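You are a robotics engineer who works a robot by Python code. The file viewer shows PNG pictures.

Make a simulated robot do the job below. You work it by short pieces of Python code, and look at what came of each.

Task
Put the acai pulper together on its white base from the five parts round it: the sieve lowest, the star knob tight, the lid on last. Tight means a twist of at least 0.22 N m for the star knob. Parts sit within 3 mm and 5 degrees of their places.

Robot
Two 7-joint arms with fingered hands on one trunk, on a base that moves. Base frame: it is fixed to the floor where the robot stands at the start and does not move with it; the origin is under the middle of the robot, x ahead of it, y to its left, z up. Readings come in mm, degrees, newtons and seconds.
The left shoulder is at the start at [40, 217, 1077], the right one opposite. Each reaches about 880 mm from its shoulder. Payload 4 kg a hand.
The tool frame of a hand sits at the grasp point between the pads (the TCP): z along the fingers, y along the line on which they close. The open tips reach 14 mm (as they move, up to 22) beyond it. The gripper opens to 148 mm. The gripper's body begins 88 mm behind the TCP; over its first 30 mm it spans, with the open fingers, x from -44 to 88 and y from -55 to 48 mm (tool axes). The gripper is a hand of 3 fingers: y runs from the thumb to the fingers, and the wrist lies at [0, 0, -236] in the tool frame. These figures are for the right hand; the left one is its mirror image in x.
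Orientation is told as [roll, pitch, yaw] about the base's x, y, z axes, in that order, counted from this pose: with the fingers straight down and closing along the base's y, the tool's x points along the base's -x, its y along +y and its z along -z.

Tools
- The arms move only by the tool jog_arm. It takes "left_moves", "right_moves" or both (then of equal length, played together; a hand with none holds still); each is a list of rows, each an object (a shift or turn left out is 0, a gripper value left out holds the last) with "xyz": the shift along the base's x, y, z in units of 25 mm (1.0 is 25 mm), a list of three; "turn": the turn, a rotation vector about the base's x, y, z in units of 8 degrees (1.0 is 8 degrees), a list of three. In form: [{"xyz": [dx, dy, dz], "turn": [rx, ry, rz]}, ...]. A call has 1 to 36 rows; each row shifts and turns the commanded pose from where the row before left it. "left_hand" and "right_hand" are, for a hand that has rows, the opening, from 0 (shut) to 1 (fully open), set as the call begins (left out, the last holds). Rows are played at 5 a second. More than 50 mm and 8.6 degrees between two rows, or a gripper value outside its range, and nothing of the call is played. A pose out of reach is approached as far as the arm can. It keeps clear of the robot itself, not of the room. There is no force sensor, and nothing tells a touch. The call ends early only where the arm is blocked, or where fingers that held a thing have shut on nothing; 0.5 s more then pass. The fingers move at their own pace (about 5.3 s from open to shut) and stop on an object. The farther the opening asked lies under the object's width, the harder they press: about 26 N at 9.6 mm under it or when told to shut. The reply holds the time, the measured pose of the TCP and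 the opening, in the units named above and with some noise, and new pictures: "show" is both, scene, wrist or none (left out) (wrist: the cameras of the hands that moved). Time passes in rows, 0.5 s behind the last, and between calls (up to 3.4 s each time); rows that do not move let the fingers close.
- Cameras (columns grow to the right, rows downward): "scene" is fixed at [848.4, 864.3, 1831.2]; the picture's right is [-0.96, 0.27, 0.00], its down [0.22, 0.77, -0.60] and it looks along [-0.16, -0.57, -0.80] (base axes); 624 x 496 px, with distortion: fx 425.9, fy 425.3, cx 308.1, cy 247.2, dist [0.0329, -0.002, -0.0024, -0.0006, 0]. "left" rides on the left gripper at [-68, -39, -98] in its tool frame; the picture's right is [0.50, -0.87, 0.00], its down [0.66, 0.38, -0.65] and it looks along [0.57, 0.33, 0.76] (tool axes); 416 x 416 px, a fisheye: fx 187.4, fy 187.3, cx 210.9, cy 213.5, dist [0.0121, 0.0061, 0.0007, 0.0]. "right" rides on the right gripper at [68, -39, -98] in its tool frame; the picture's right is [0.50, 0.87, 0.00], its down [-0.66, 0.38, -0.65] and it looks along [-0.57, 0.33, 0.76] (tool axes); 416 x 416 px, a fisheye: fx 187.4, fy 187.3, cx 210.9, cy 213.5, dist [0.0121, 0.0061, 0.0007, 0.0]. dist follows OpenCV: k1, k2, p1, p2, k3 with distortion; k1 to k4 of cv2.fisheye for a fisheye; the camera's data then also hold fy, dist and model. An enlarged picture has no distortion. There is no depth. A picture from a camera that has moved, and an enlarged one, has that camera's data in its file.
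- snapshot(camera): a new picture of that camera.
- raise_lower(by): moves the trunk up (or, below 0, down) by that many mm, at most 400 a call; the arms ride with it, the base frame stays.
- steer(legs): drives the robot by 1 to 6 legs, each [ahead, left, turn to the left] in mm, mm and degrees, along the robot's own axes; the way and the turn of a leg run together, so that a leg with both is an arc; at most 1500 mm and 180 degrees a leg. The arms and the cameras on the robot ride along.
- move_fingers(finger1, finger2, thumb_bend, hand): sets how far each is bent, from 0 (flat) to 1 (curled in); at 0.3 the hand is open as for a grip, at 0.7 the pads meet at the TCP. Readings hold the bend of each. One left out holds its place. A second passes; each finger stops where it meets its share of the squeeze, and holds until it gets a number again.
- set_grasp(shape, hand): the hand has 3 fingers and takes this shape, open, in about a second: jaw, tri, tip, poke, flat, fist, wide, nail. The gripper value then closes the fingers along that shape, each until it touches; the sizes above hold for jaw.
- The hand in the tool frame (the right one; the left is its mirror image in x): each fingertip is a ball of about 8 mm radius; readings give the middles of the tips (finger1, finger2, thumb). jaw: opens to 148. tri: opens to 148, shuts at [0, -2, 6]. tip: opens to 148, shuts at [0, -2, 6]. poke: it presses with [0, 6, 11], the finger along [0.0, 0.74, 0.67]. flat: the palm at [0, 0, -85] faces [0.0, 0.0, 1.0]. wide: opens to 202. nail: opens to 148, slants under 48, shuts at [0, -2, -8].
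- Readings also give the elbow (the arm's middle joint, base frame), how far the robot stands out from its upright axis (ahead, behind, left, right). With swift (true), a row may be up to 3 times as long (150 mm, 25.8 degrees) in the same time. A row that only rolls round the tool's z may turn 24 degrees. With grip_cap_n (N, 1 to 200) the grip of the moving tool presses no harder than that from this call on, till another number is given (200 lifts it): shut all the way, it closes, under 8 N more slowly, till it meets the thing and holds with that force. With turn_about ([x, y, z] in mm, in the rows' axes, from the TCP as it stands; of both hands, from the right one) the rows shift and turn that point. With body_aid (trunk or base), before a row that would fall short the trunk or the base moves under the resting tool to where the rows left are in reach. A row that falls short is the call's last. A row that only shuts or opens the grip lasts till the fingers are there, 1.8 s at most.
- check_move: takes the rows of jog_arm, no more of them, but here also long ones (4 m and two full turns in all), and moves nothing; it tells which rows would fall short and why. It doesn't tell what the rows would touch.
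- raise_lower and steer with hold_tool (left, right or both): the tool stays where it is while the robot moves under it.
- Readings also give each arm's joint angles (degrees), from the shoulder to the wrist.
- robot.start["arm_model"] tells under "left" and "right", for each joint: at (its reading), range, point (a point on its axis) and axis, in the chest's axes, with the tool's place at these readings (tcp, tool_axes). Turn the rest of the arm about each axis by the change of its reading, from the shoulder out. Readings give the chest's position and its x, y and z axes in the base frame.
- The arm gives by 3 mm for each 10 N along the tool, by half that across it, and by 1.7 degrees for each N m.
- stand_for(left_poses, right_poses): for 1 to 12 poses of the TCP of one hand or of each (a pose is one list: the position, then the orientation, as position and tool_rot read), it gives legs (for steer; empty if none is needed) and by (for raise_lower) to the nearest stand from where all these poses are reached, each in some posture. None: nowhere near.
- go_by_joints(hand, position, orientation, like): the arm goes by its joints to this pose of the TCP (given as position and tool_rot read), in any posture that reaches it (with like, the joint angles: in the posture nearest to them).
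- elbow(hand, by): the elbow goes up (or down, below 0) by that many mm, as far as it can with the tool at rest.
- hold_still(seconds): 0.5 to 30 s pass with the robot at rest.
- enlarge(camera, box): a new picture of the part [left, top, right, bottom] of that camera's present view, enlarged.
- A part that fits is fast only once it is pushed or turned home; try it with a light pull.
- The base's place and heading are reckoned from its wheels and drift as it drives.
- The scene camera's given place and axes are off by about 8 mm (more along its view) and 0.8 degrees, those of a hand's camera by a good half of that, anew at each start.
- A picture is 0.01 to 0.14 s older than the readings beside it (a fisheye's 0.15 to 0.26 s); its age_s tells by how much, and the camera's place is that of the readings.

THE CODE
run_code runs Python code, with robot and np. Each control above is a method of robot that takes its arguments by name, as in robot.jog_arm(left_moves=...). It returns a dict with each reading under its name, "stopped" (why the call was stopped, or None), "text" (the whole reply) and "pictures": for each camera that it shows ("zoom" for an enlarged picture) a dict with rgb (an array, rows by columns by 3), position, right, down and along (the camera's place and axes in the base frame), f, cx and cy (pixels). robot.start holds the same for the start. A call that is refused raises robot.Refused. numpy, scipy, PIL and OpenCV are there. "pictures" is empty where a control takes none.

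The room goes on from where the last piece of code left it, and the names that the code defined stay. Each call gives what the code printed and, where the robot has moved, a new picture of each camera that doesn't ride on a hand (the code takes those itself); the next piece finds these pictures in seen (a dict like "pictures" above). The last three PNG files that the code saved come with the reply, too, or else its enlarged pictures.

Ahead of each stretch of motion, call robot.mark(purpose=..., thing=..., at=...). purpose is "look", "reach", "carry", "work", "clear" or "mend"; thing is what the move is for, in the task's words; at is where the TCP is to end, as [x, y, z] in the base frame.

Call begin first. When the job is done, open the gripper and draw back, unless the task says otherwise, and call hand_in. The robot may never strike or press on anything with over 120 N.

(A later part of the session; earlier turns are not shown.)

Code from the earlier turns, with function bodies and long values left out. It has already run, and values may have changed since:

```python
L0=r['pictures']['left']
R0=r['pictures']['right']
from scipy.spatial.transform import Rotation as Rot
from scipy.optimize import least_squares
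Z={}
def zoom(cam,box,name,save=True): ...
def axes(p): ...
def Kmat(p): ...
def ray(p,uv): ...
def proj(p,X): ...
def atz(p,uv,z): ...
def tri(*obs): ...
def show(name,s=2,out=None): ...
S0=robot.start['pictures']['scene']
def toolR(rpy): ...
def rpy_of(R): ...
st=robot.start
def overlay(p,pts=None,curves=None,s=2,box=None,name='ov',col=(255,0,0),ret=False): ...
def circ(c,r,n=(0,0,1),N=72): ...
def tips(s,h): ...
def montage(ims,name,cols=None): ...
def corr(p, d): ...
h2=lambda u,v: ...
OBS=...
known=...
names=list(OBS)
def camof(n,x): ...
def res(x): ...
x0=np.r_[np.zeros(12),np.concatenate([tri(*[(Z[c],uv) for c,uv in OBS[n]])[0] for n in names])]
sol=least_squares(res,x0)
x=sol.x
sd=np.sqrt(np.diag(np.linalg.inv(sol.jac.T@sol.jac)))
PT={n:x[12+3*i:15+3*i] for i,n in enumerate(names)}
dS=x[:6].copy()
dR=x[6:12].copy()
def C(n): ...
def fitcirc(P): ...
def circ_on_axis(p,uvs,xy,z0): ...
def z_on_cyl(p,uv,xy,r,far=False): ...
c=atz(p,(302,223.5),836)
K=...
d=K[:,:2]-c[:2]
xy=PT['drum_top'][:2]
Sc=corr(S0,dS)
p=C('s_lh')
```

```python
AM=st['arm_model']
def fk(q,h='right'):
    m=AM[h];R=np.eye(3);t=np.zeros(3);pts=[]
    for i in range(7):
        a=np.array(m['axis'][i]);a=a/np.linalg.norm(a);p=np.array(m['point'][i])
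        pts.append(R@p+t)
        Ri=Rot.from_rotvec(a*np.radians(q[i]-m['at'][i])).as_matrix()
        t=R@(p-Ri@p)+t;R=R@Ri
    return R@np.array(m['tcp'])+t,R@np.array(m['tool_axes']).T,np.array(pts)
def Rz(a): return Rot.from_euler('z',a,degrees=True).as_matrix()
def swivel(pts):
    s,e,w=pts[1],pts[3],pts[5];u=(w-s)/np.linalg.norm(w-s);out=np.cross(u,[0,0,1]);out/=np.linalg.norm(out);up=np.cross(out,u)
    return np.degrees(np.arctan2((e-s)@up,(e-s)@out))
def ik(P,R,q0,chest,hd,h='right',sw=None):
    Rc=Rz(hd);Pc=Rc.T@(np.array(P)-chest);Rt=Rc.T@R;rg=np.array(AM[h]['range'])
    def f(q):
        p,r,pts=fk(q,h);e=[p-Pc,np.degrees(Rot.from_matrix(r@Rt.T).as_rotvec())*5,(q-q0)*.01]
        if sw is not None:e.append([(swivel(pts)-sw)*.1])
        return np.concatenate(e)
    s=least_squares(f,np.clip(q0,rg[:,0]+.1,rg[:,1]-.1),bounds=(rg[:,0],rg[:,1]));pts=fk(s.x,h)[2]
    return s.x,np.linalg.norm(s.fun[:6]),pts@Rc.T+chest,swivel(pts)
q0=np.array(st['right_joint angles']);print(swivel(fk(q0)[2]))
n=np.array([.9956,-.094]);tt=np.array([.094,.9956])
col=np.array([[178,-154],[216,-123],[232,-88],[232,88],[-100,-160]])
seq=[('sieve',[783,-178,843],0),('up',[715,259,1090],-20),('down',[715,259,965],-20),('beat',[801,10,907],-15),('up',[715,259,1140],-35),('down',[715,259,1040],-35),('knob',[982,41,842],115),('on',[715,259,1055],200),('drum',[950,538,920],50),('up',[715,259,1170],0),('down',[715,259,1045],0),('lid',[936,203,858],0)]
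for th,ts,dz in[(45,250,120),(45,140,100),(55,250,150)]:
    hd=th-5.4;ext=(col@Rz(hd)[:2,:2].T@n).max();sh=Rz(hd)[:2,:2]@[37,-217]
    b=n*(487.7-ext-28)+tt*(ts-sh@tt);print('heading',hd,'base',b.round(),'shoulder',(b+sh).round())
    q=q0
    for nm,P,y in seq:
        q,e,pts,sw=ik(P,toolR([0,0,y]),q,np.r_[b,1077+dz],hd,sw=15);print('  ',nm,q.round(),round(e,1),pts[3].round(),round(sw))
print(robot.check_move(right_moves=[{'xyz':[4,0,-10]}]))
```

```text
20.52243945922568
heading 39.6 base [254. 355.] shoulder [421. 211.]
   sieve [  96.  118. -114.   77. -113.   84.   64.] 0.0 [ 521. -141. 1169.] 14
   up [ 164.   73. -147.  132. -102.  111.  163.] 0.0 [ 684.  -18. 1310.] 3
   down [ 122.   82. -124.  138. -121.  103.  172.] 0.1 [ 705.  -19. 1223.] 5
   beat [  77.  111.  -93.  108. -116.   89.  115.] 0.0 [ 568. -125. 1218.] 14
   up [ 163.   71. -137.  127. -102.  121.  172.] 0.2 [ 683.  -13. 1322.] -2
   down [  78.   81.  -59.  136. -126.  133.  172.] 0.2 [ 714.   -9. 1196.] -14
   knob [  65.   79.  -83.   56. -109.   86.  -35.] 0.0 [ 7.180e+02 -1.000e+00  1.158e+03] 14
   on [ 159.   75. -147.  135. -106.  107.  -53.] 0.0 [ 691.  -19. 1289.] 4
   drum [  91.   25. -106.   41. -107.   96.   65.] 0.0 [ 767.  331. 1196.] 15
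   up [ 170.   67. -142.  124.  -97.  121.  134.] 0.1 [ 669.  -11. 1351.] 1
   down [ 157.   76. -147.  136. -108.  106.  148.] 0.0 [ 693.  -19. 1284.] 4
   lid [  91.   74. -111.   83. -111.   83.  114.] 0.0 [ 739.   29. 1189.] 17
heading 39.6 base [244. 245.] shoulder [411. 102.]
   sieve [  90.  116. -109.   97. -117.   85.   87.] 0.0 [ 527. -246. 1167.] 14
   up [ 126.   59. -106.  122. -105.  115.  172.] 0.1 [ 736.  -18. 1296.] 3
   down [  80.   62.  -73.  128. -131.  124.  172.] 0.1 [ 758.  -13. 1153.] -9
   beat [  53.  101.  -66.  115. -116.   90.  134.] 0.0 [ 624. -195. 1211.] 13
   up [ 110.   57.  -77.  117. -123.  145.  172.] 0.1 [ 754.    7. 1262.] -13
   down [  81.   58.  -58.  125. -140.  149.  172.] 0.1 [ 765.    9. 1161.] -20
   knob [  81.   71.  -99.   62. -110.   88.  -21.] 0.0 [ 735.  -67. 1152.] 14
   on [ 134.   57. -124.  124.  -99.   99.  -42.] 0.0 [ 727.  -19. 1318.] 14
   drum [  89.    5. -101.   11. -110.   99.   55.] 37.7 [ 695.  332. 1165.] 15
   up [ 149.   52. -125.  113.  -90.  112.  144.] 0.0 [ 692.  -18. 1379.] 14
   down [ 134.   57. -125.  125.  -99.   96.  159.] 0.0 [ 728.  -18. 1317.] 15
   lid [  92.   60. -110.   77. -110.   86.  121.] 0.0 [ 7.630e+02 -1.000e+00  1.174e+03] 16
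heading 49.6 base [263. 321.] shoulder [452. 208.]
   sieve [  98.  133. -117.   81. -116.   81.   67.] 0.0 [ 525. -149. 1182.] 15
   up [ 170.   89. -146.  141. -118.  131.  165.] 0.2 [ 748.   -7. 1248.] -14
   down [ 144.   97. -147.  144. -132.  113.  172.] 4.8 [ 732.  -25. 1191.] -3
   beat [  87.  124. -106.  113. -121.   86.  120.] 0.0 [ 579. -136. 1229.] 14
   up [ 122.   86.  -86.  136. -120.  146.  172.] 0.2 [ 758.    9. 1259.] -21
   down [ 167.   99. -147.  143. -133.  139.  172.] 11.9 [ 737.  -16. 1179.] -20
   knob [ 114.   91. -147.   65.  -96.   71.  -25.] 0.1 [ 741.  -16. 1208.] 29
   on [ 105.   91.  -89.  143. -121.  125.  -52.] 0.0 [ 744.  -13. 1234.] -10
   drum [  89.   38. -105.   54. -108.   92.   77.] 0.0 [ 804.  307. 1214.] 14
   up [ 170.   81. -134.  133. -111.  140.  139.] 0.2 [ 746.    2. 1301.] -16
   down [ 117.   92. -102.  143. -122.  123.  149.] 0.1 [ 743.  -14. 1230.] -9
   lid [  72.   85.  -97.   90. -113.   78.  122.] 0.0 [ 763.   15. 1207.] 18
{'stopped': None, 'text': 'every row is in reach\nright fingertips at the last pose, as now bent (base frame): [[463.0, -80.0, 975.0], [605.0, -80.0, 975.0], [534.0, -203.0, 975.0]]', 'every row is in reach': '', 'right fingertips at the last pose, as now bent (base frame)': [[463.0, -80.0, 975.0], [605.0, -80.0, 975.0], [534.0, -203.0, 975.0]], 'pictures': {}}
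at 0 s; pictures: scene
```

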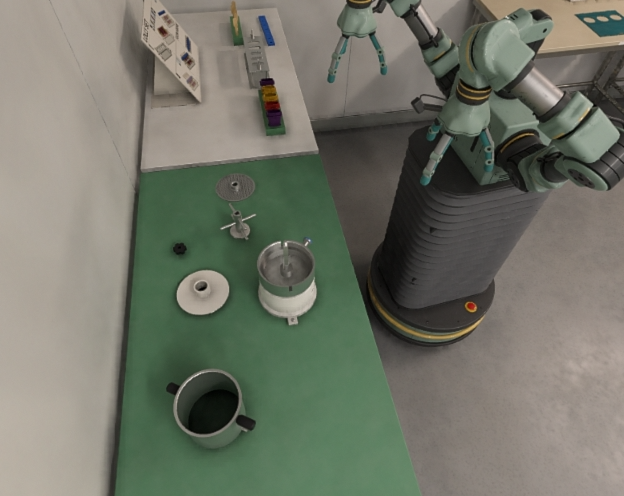

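```python
def line(a,b,N=30): return np.linspace(a,b,N)
colp=np.array([[-100,-160,950],[178,-154,950],[216,-123,950],[232,-88,950],[232,88,950],[216,123,950],[178,154,950],[-100,160,950]])
cur=[line(colp[i],colp[i+1]) for i in range(len(colp)-1)]+[line([465,-263,820],[566,802,820]),circ([3,1.5,150],276)]
ims=[overlay(corr(L0,np.array([0,4,0,0,0,0.])),None,cur,s=1.6,ret=True),overlay(corr(R0,dR),None,cur,s=1.6,ret=True)]
montage(ims,'m')
overlay(Sc,None,cur,s=2)
```

```text
at 0 s; pictures: m.png, ov.png
```

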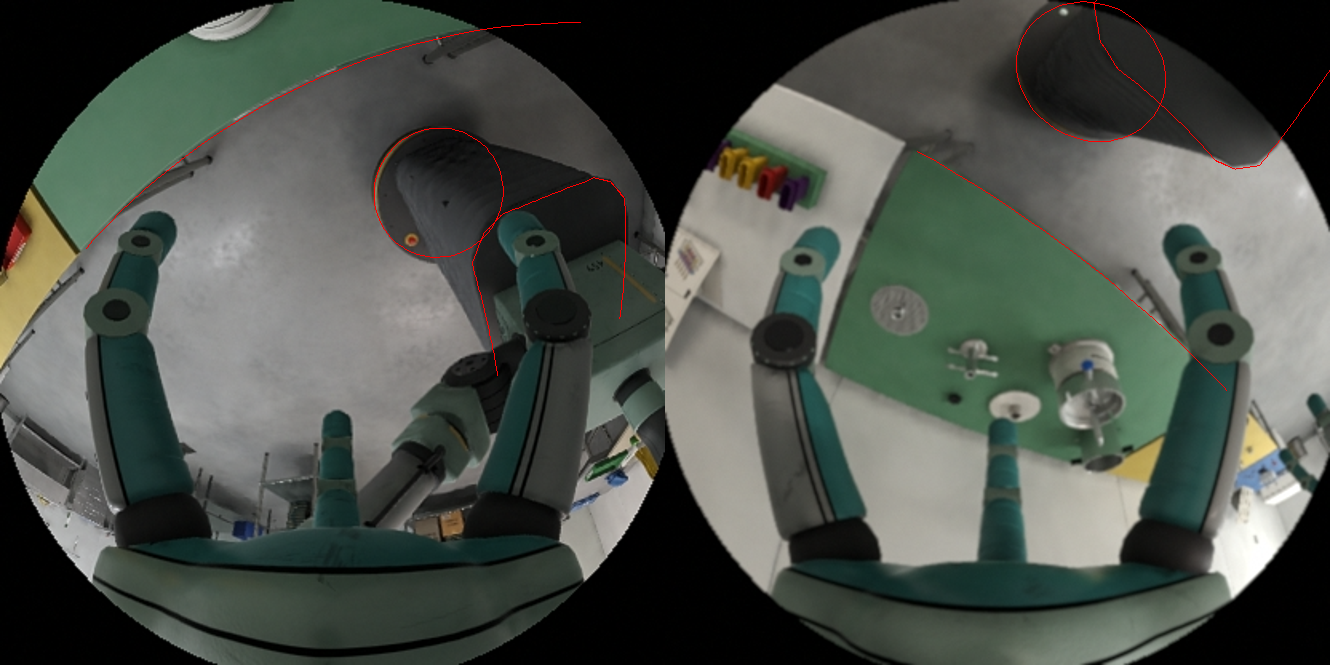

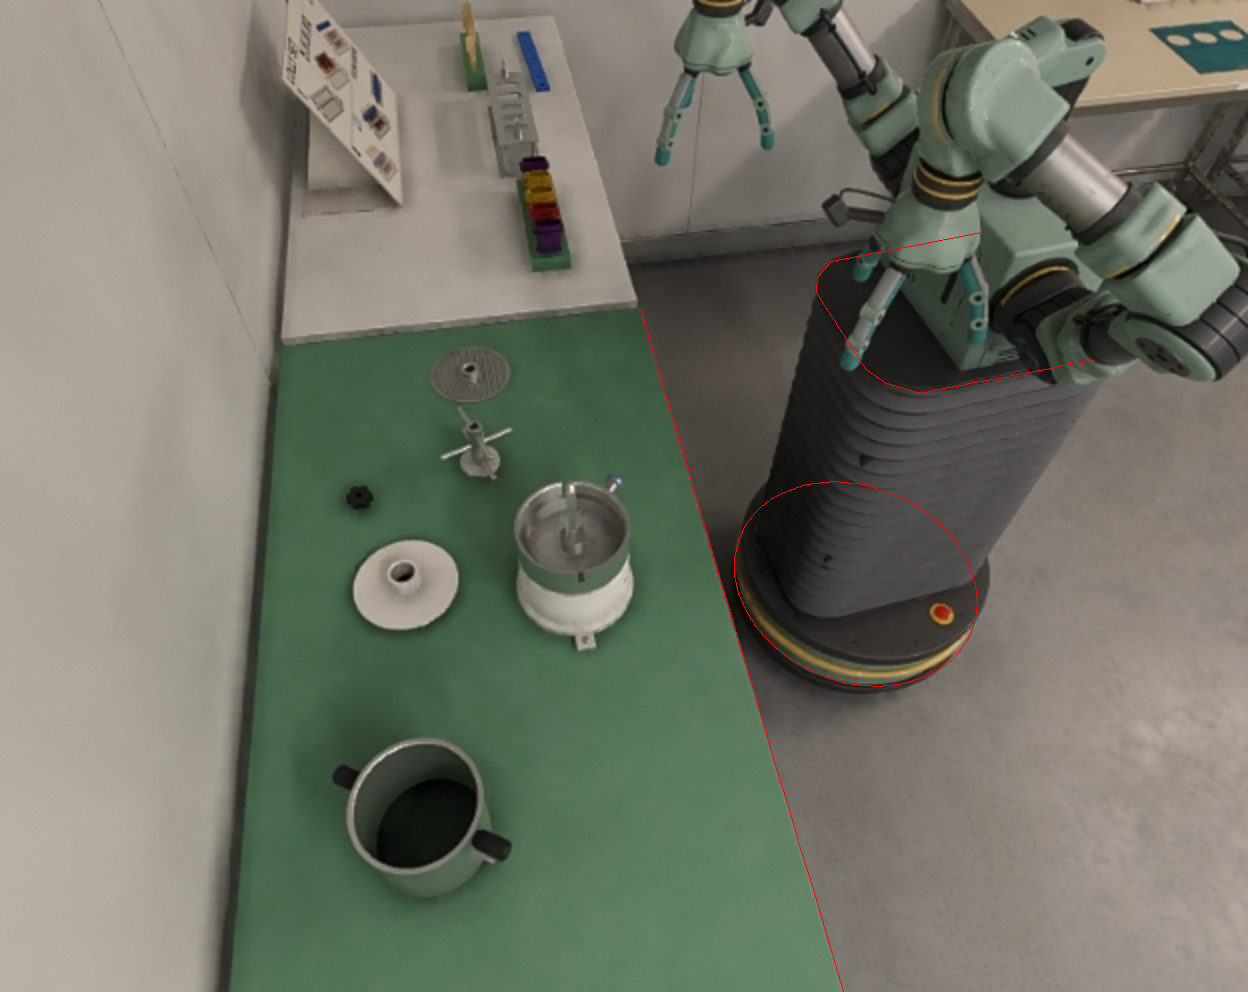

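```python
th,ts=38,285
hd=th-5.4;ext=(col@Rz(hd)[:2,:2].T@n).max();sh=Rz(hd)[:2,:2]@[37,-217]
BT=n*(487.7-ext-28)+tt*(ts-sh@tt);print('heading',hd,'base',BT.round(),'shoulder',(BT+sh).round(),ext)
LOG=[]
def rep(r,h='right'):
    global last
    last=r;LOG.append(r)
    print('t',r['time'],'stopped',r['stopped'],'| P',r[h+'_position'],'rot',r[h+'_tool_rot'],'open',r[h+'_opening'])
    print('   q',r[h+'_joint angles'],'elbow',r[h+'_elbow'],'tips',r[h+'_fingertips'],r[h+'_bend'],'base',r.get('robot x, y, heading'),r.get('chest position'))
    return r
robot.mark(purpose='reach',thing='sieve',at=[783,-178,843])
r=robot.raise_lower(by=120,hold_tool='both');rep(r);print(r['text'])
d=np.array([150,310.]);a=np.radians(hd-.2);leg=Rz(-(hd+.2)/2)[:2,:2]@d/(np.sin(a/2)/(a/2));print(leg)
r=robot.steer(legs=[[float(leg[0]),float(leg[1]),hd-.2]]);rep(r)
bx,by,bh=r['robot x, y, heading']
cp=(colp-[3,1.5,0])@Rz(bh-.2).T+[bx,by,120]
overlay(corr(r['pictures']['scene'],dS),tips(r,'right'),[line(cp[i],cp[i+1]) for i in range(len(cp)-1)],s=2)
```

```text
heading 32.6 base [254. 411.] shoulder [402. 248.] 245.94750739784405
t 2.5 stopped None | P [436.0, -120.9, 1229.4] rot [0.0, 0.2, 0.0] open 147.8
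   q [125.0, 28.2, -89.9, 93.9, -104.8, 130.5, 112.4] elbow [316.0, -366.4, 1386.2] tips [[70.8, 40.6, 5.4], [-71.1, 40.8, 5.8], [0.5, -82.2, 5.7]] [0.3, 0.3, 0.3] base [3.0, 1.5, 0.2] [5.5, 0.5, 1192.7]
time: 2.5
left_position: [360.4, 275.2, 1227.7]
left_tool_rot: [-0.1, 0.1, 0.0]
left_opening: 148.0
left_shape: jaw
left_bend: [0.3, 0.3, 0.3]
left_fingertips: [[-70.9, 41.7, 6.1], [71.1, 40.5, 5.6], [-0.2, -82.4, 6.2]]
left_joint angles: [136.7, 53.3, -97.9, 110.9, -104.2, 136.5, -80.0]
left_elbow: [208.7, 490.2, 1367.5]
right_position: [436.0, -120.9, 1229.4]
right_tool_rot: [0.0, 0.2, 0.0]
right_opening: 147.8
right_shape: jaw
right_bend: [0.3, 0.3, 0.3]
right_fingertips: [[70.8, 40.6, 5.4], [-71.1, 40.8, 5.8], [0.5, -82.2, 5.7]]
right_joint angles: [125.0, 28.2, -89.9, 93.9, -104.8, 130.5, 112.4]
right_elbow: [316.0, -366.4, 1386.2]
trunk travel left (down, up): [-367.0, 139.0]
robot x, y, heading: [3.0, 1.5, 0.2]
stands out: [519.0, 276.0, 562.0, 425.0]
chest position: [5.5, 0.5, 1192.7]
chest axes: [[1.0, 0.0, -0.0039], [0.0, 1.0, -0.0007], [0.0039, 0.0007, 1.0]]
[234.53542255 258.46616868]
t 5.5 stopped None | P [585.1, 441.0, 1230.3] rot [0.0, 0.3, 32.7] open 147.8
   q [125.1, 28.1, -89.9, 93.8, -104.7, 130.5, 112.5] elbow [615.8, 169.6, 1386.7] tips [[70.8, 40.6, 5.4], [-71.1, 40.8, 5.8], [0.5, -82.2, 5.7]] [0.3, 0.3, 0.3] base [151.7, 308.0, 32.9] [155.6, 310.2, 1192.2]
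at 5 s; pictures: scene, ov.png
```

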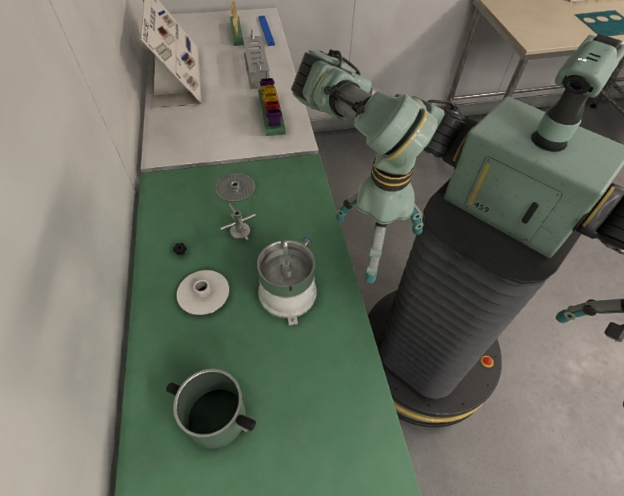

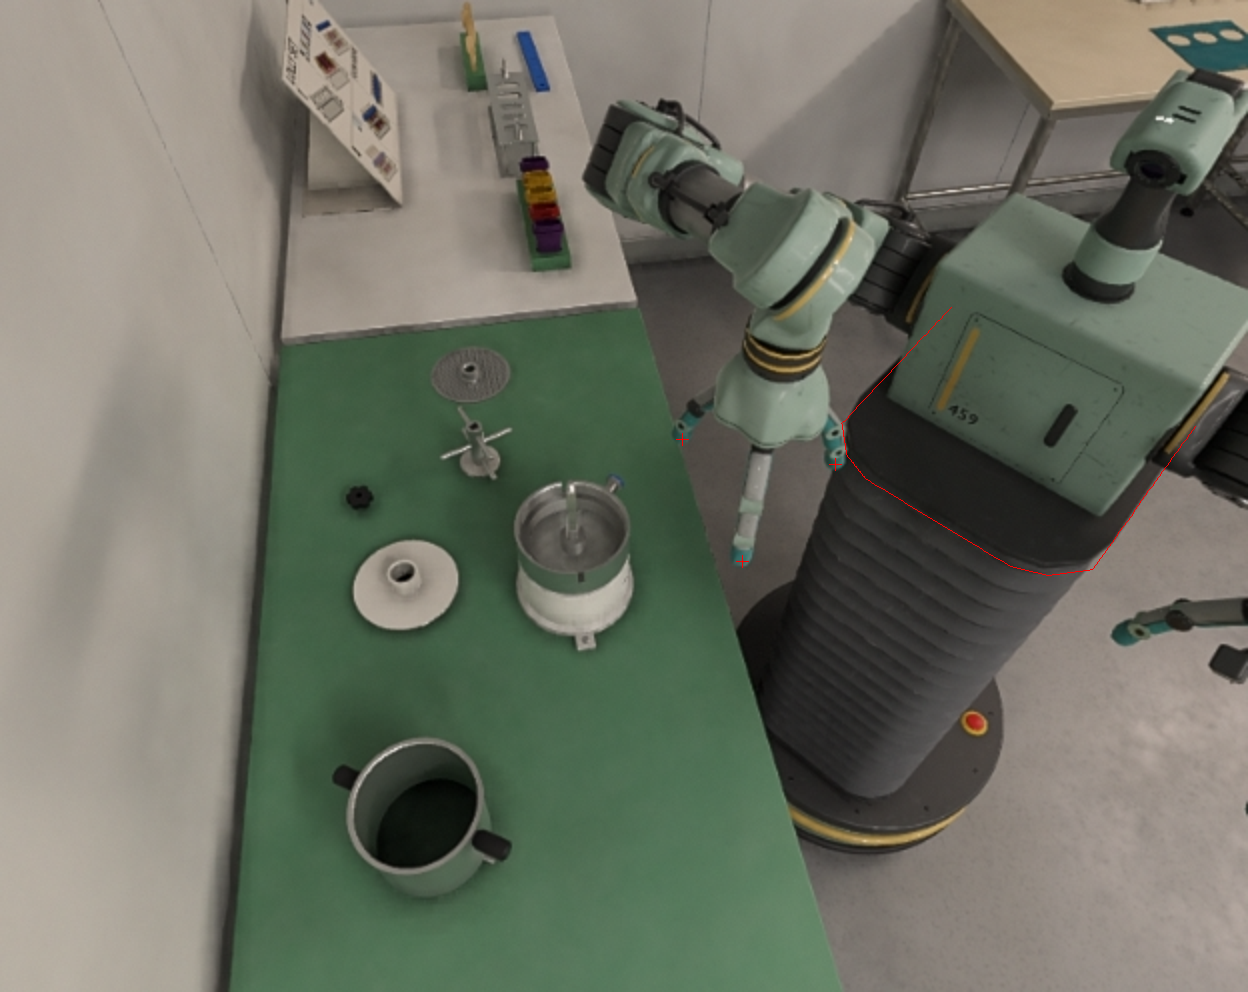

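```python
CAM_T=np.array([68,-39,-98.]) 
_R=toolR(st['right_tool_rot']);print('cam in tool',_R.T@(R0['position']-np.array(st['right_position'])),(_R.T@axes(R0)).T.round(4))
VIEWS=[]
OBJ={'sieve':([783,-178,825],72),'beater':([801,10,865],70),'knob':([982,41,830],30),'lid':([936,203,835],78),'base':([715,259,975],95),'drum':([950,538,880],115)}
def zbox(p,X,rad,cam):
    X=np.array(X,float);uv=proj(p,circ(X,rad,X-p['position'],16));lo=uv.min(0);hi=uv.max(0)
    W,H=(624,496) if cam=='scene' else (416,416)
    return [int(max(lo[0],0)),int(max(lo[1],0)),int(min(hi[0]+1,W)),int(min(hi[1]+1,H))]
def capture(stand,objs=None):
    p=robot.snapshot(camera='right')['pictures']['right'];v={'full':p,'stand':stand,'z':{},'read':last};pc=corr(p,dR)
    for k,(X,rad) in OBJ.items():
        if objs is not None and k not in objs: continue
        d=np.array(X)-pc['position'];ang=np.degrees(np.arccos(d@pc['along']/np.linalg.norm(d)))
        if ang<52:
            try: v['z'][k]=robot.enlarge(camera='right',box=zbox(pc,X,rad,'right'))['pictures']['zoom']
            except robot.Refused as e: print(k,e)
    VIEWS.append(v);print('view',len(VIEWS)-1,list(v['z']),p['position']);return v
v=capture(1)
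overlay(corr(v['full'],dR),[PT[k] for k in PT],[line([465,-263,820],[566,802,820])],s=2)
montage([overlay(corr(p,dR),[PT[k] for k in PT],s=1,ret=True) for p in v['z'].values()],'m',3)
print([p['position'] for p in v['z'].values()])
```

```text
cam in tool [ 66.17146525 -37.4        -98.18465861] [[ 0.4998  0.8662 -0.0011]
 [-0.655   0.3771 -0.6547]
 [-0.5667  0.3279  0.7559]]
view 0 ['base', 'drum'] [ 550.1  371.5 1328. ]
[array([ 550.1,  371.5, 1328. ]), array([ 550.1,  371.5, 1328. ])]
at 5 s; pictures: ov.png, m.png
```

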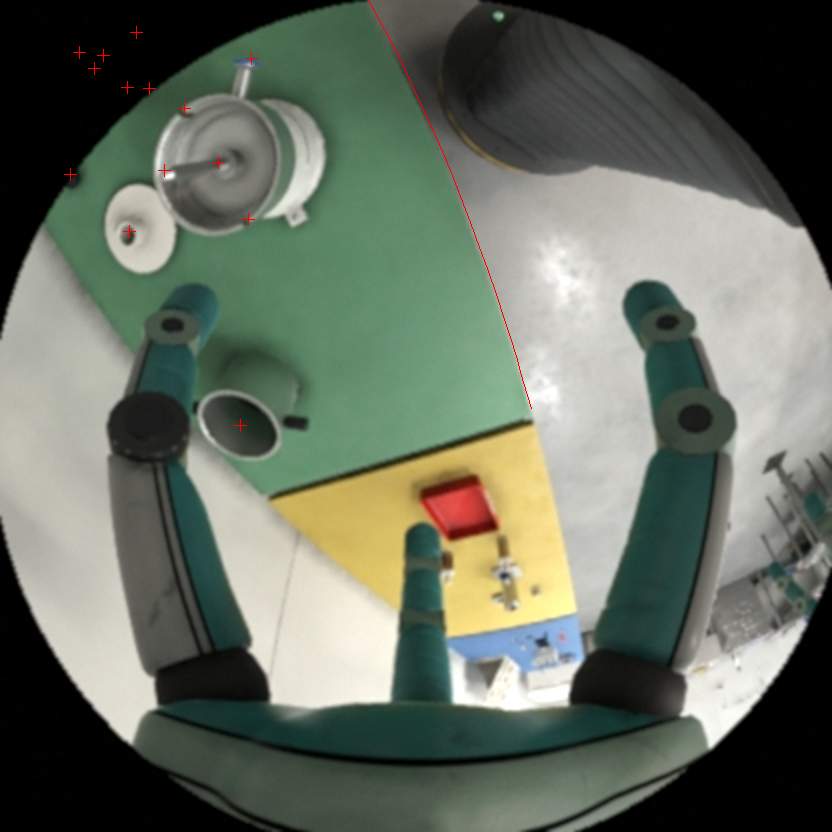

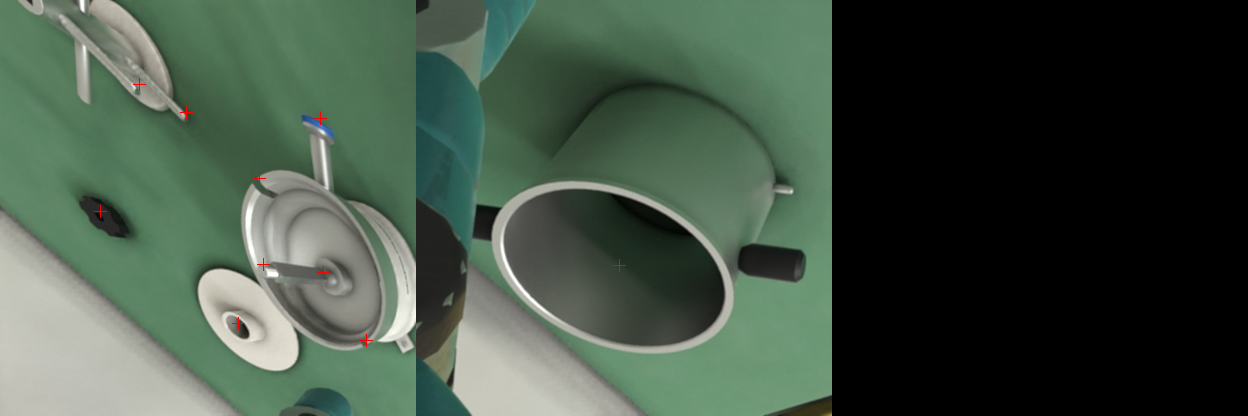

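```python
def camintool(p,r):
    R=toolR(r['right_tool_rot']);return (R.T@(p['position']-np.array(r['right_position']))).round(2),(R.T@axes(p)).T.round(4)
print(camintool(v['full'],last))
bx,by,bh=last['robot x, y, heading']
leg=Rz(-bh)[:2,:2]@(BT-[bx,by])
r=robot.steer(legs=[[float(leg[0]),float(leg[1]),0]]);rep(r)
```

```text
(array([ 67.51, -39.58, -97.35]), array([[ 0.498 ,  0.8671,  0.0022],
       [-0.6547,  0.3777, -0.6547],
       [-0.5686,  0.3246,  0.7559]]))
t 7.7 stopped None | P [686.3, 544.8, 1231.2] rot [0.0, 0.2, 32.8] open 147.8
   q [125.1, 28.1, -89.9, 93.9, -104.7, 130.6, 112.5] elbow [716.9, 275.8, 1387.4] tips [[70.8, 40.6, 5.4], [-71.1, 40.8, 5.8], [0.5, -82.2, 5.7]] [0.3, 0.3, 0.3] base [253.3, 410.5, 32.8] [259.4, 412.8, 1192.6]
at 8 s; pictures: scene
```

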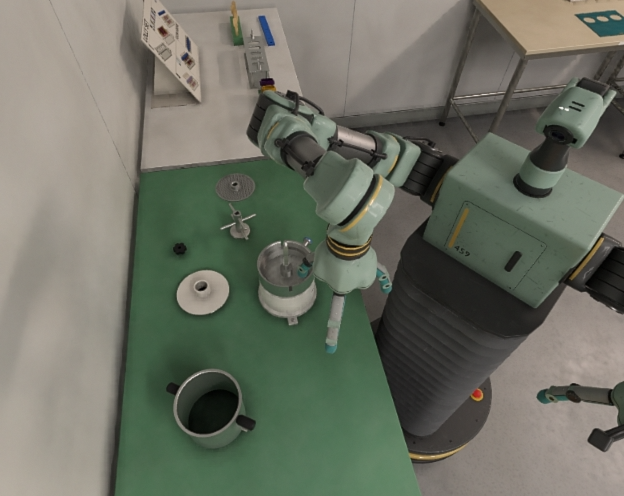

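```python
for i in range(3):
    p=robot.snapshot(camera='right')['pictures']['right'];print(p['position'],p['along'],p['age_s'])
print(camintool(p,last))
v=capture(2)
def scene_hand(name,rad=105):
    P=np.array(last['right_position'])+[0,0,20];return zoom('scene',zbox(Sc,P,rad,'scene'),name,False)
v['scene']=scene_hand('s_h1');overlay(corr(v['scene'],dS),tips(last,'right'),s=1.5)
def fkworld(r):
    A=np.array(r['chest axes']).T;p,R,_=fk(r['right_joint angles']);return (A@p+r['chest position']).round(1),rpy_of(A@R).round(2)
for r in [st]+LOG: print(fkworld(r),r['right_position'],r['right_tool_rot'])
CMD={'P':np.array(last['right_position'],float),'R':toolR(last['right_tool_rot'])}
from scipy.interpolate import PchipInterpolator
def plan(wps,v=42,w=8,ease=True):
    # wps: list of (P, rpy or None); smooth path from the commanded pose
    Ps=[CMD['P']];E=[CMD.get('E',rpy_of(CMD['R']))]
    for P,e in wps: Ps.append(np.array(P,float));E.append(E[-1] if e is None else np.array(e,float))
    Ps=np.array(Ps);E=np.array(E)
    seg=np.maximum(np.maximum(np.linalg.norm(np.diff(Ps,axis=0),axis=1)/v,np.linalg.norm(np.diff(E,axis=0),axis=1)/w),1e-3)
    s=np.r_[0,np.cumsum(seg)];f=PchipInterpolator(s,np.c_[Ps,E]);u=np.linspace(0,s[-1],600);D=f(u)
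    L=np.r_[0,np.cumsum(np.maximum(np.linalg.norm(np.diff(D[:,:3],axis=0),axis=1)/v,np.linalg.norm(np.diff(D[:,3:],axis=0),axis=1)/w))+1e-9]
    N=max(1,int(np.ceil(L[-1]-1e-6)));wt=np.ones(N)
    if ease and N>=2: wt=np.ones(N+1);wt[0]=wt[-1]=.5
    X=f(np.interp(np.cumsum(wt)/wt.sum()*L[-1],L,u));X[-1]=np.r_[Ps[-1],E[-1]]
    rows=[];P=CMD['P'];R=CMD['R']
    for x_ in X:
        R2=toolR(x_[3:]);rows.append({'xyz':((x_[:3]-P)/25).tolist(),'turn':(np.degrees(Rot.from_matrix(R2@R.T).as_rotvec())/8).tolist()});P=x_[:3];R=R2
    return rows,P,R,E[-1]
def go(wps,v=42,w=8,hand=None,cap=None,ease=True,extra=0,**kw):
    rows,P,R,E=plan(wps,v,w,ease);rows+=[{'xyz':[0,0,0]}]*extra
    if hand is not None: kw['right_hand']=float(hand)
    if cap is not None: kw['grip_cap_n']=cap
    r=robot.jog_arm(right_moves=rows,**kw);CMD.update(P=P,R=R,E=E);r['cmd']=(P.copy(),E.copy());rep(r)
    print('   rows',len(rows),'meas-cmd',(np.array(r['right_position'])-P).round(1),np.degrees(Rot.from_matrix(toolR(r['right_tool_rot'])@R.T).as_rotvec()).round(2))
    if r['stopped']: print(r['text'])
    return r
def chk(wps,**k): print(robot.check_move(right_moves=plan(wps,**k)[0])['text'])
chk([([740,150,1160],[0,0,50]),([783,-178,930],[0,0,60]),([783,-178,843],None)])
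```

```text
[ 651.3  475.7 1329.5] [ 0.2974  0.5795 -0.7588] 0.217
[ 651.3  475.7 1329.5] [ 0.2974  0.5795 -0.7588] 0.217
[ 651.3  475.7 1329.5] [ 0.2974  0.5795 -0.7588] 0.217
(array([ 67.19, -39.12, -98.07]), array([[ 0.4999,  0.8661,  0.0012],
       [-0.655 ,  0.379 , -0.6537],
       [-0.5666,  0.326 ,  0.7568]]))
view 1 ['drum'] [ 651.3  475.7 1329.5]
(array([ 431.5, -121.2, 1233.3]), array([ 0.07, -0.08,  0.01])) [435.4, -120.5, 1229.8] [0.0, 0.1, 0.0]
(array([ 432.8, -122.1, 1232.2]), array([ 0.02, -0.02,  0.02])) [436.0, -120.9, 1229.4] [0.0, 0.2, 0.0]
(array([ 580.9,  438.2, 1232.6]), array([ 0.07, -0.04, 32.62])) [585.1, 441.0, 1230.3] [0.0, 0.3, 32.7]
(array([ 684. ,  541.1, 1232.8]), array([-3.000e-02,  3.000e-02,  3.275e+01])) [686.3, 544.8, 1231.2] [0.0, 0.2, 32.8]
right hand would fall short: row 10, 11, 12, 13, 14, 15, 16, 17, 18, 19, 20 (row 10: joint 1, 6 at its end (1 is at the shoulder); short by 23.0 mm and 1.0 degrees; another posture of the arm reaches the last pose; with body_aid the robot looks for a place from which the rows are in reach)
right fingertips at the last pose, as now bent (base frame): [[712.0, -221.0, 837.0], [783.0, -98.0, 837.0], [854.0, -221.0, 837.0]]
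at 8 s; pictures: scene, ov.png
```

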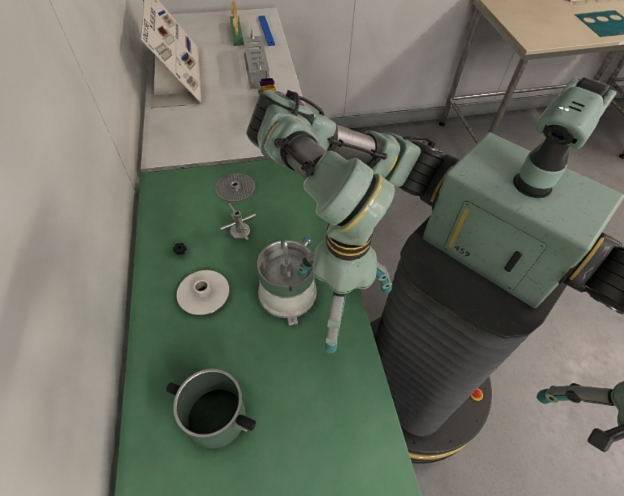

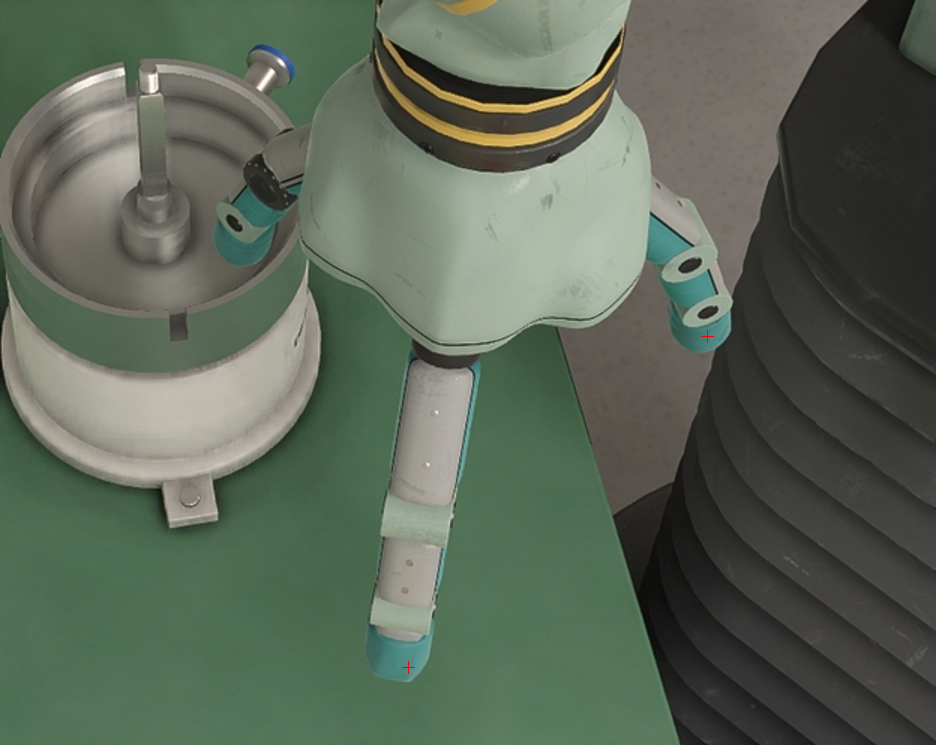

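```python
def chkl(wps):
    rows=[];P=CMD['P'];E=CMD.get('E',rpy_of(CMD['R']))
    for p,y in wps:
        e=np.array([0,0,y if y is not None else E[2]],float);rows.append({'xyz':((np.array(p)-P)/25).tolist(),'turn':((e-E)/8).tolist()});P=np.array(p);E=e
    print(robot.check_move(right_moves=rows)['text'].split('\n')[0])
tail=[([783,-178,930],60),([783,-178,843],None),([770,-100,1000],70),([715,200,1090],100),([715,259,1090],110),([715,259,965],None),([715,259,1090],None),([760,130,1070],105),([801,10,907],104),([801,10,1000],104),([715,259,1140],85),([715,259,1040],85),([715,259,1080],85),([982,41,900],115),([982,41,842],115),([715,259,1080],240)]
for head in ([([800,250,1100],50)],[([740,250,1100],50),([770,50,1000],55)],[([880,350,1050],50),([860,50,980],55)],[([880,400,1000],50),([900,200,950],50),([860,0,950],55)]):
    chkl(head+tail)
print(swivel(fk(last['right_joint angles'])[2]))
```

```text
every row is in reach
every row is in reach
every row is in reach
every row is in reach
7.786602168998328
at 8 s; pictures: scene
```

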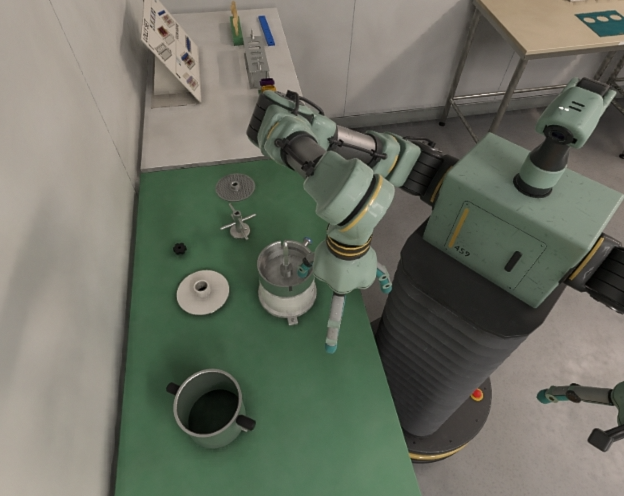

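```python
robot.mark(purpose='reach',thing='sieve',at=[783,-178,843])
r=go([([742,245,1100],[0,0,105])],hand=50/148)
```

```text
t 11.1 stopped None | P [741.8, 242.7, 1099.2] rot [0.2, 0.1, 104.8] open 49.0
   q [134.1, 80.2, -108.9, 124.2, -120.1, 134.9, 13.5] elbow [659.3, -10.2, 1248.6] tips [[27.3, 17.9, 5.0], [-28.9, 16.1, 5.8], [0.1, -33.5, 5.3]] [0.57, 0.57, 0.57] base [253.2, 410.4, 32.8] [258.8, 410.9, 1193.1]
   rows 11 meas-cmd [-0.2 -2.3 -0.8] [-0.15  0.17 -0.2 ]
at 11 s; pictures: scene
```

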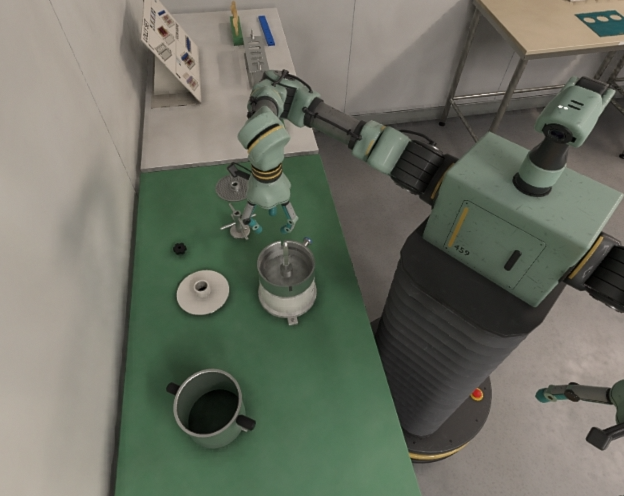

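```python
OBJ['shaft']=([715,259,1035],24);OBJ['boss']=([715,259,945],28)
v=capture(2);v['scene']=scene_hand('s_h2',70)
print(camintool(v['full'],last))
overlay(corr(v['full'],dR),[PT[k] for k in PT],s=2)
montage([overlay(corr(v['z'][k],dR),None,s=1.5,ret=True) for k in('base','shaft','boss')]+[overlay(corr(v['scene'],dS),tips(last,'right'),s=1,ret=True)],'m',2)
```

```text
view 2 ['base', 'drum', 'shaft', 'boss'] [ 797.1  188.7 1196.5]
(array([ 66.5 , -39.33, -97.32]), array([[ 4.971e-01,  8.677e-01, -5.000e-04],
       [-6.566e-01,  3.758e-01, -6.539e-01],
       [-5.672e-01,  3.254e-01,  7.565e-01]]))
at 11 s; pictures: ov.png, m.png
```

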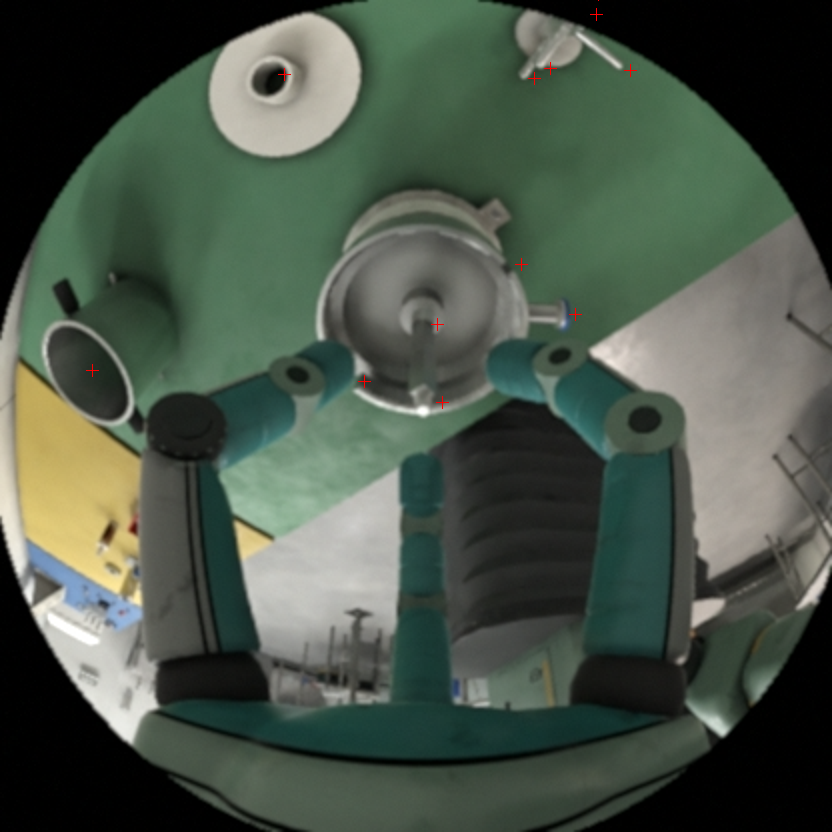

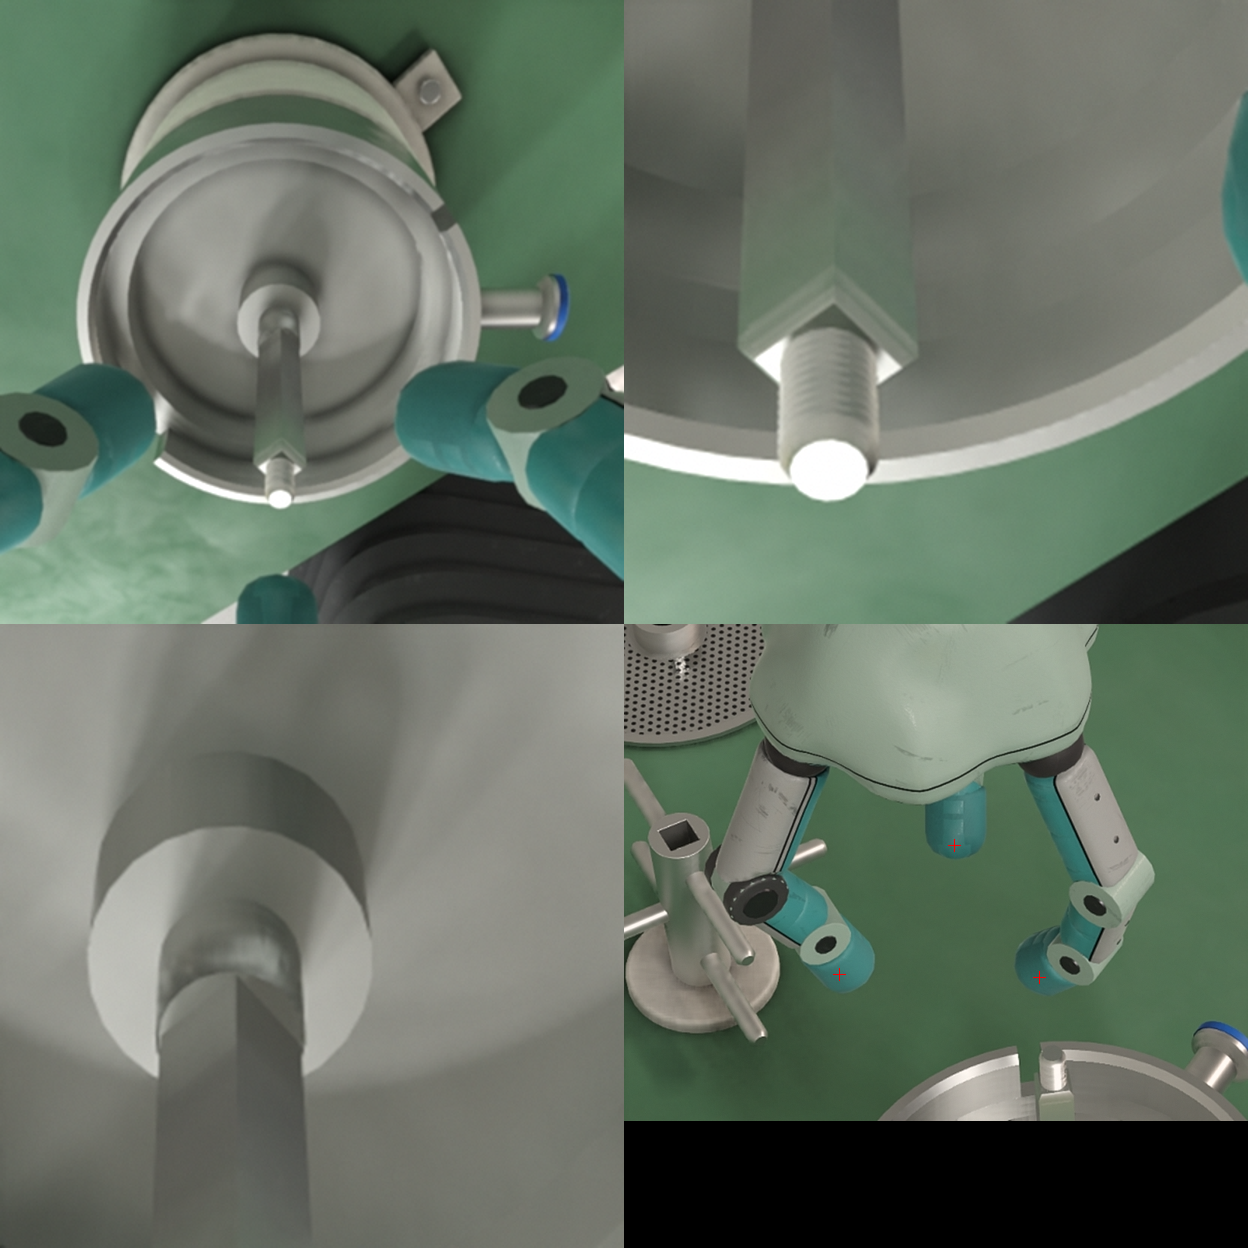

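```python
v['z']['lid']=robot.enlarge(camera='right',box=[118,22,154,56])['pictures']['zoom']
v['z']['beater']=robot.enlarge(camera='right',box=[252,4,318,46])['pictures']['zoom']
v['z']['tips']=robot.enlarge(camera='right',box=[140,140,280,280])['pictures']['zoom']
T=tips(last,'right');p=corr(v['z']['tips'],dR)
montage([overlay(v['z'][k],None,s=1.5,ret=True) for k in('lid','beater','drum')]+[overlay(p,T,[circ(t,8,t-p['position']) for t in T],s=1.5,ret=True)],'m',2)
montage([overlay(VIEWS[0]['z']['base'],None,s=1.5,ret=True),overlay(VIEWS[0]['z']['drum'],None,s=1.5,ret=True),overlay(VIEWS[1]['z']['drum'],None,s=1.5,ret=True)],'m2',2)
```

```text
at 11 s; pictures: m.png, m2.png
```

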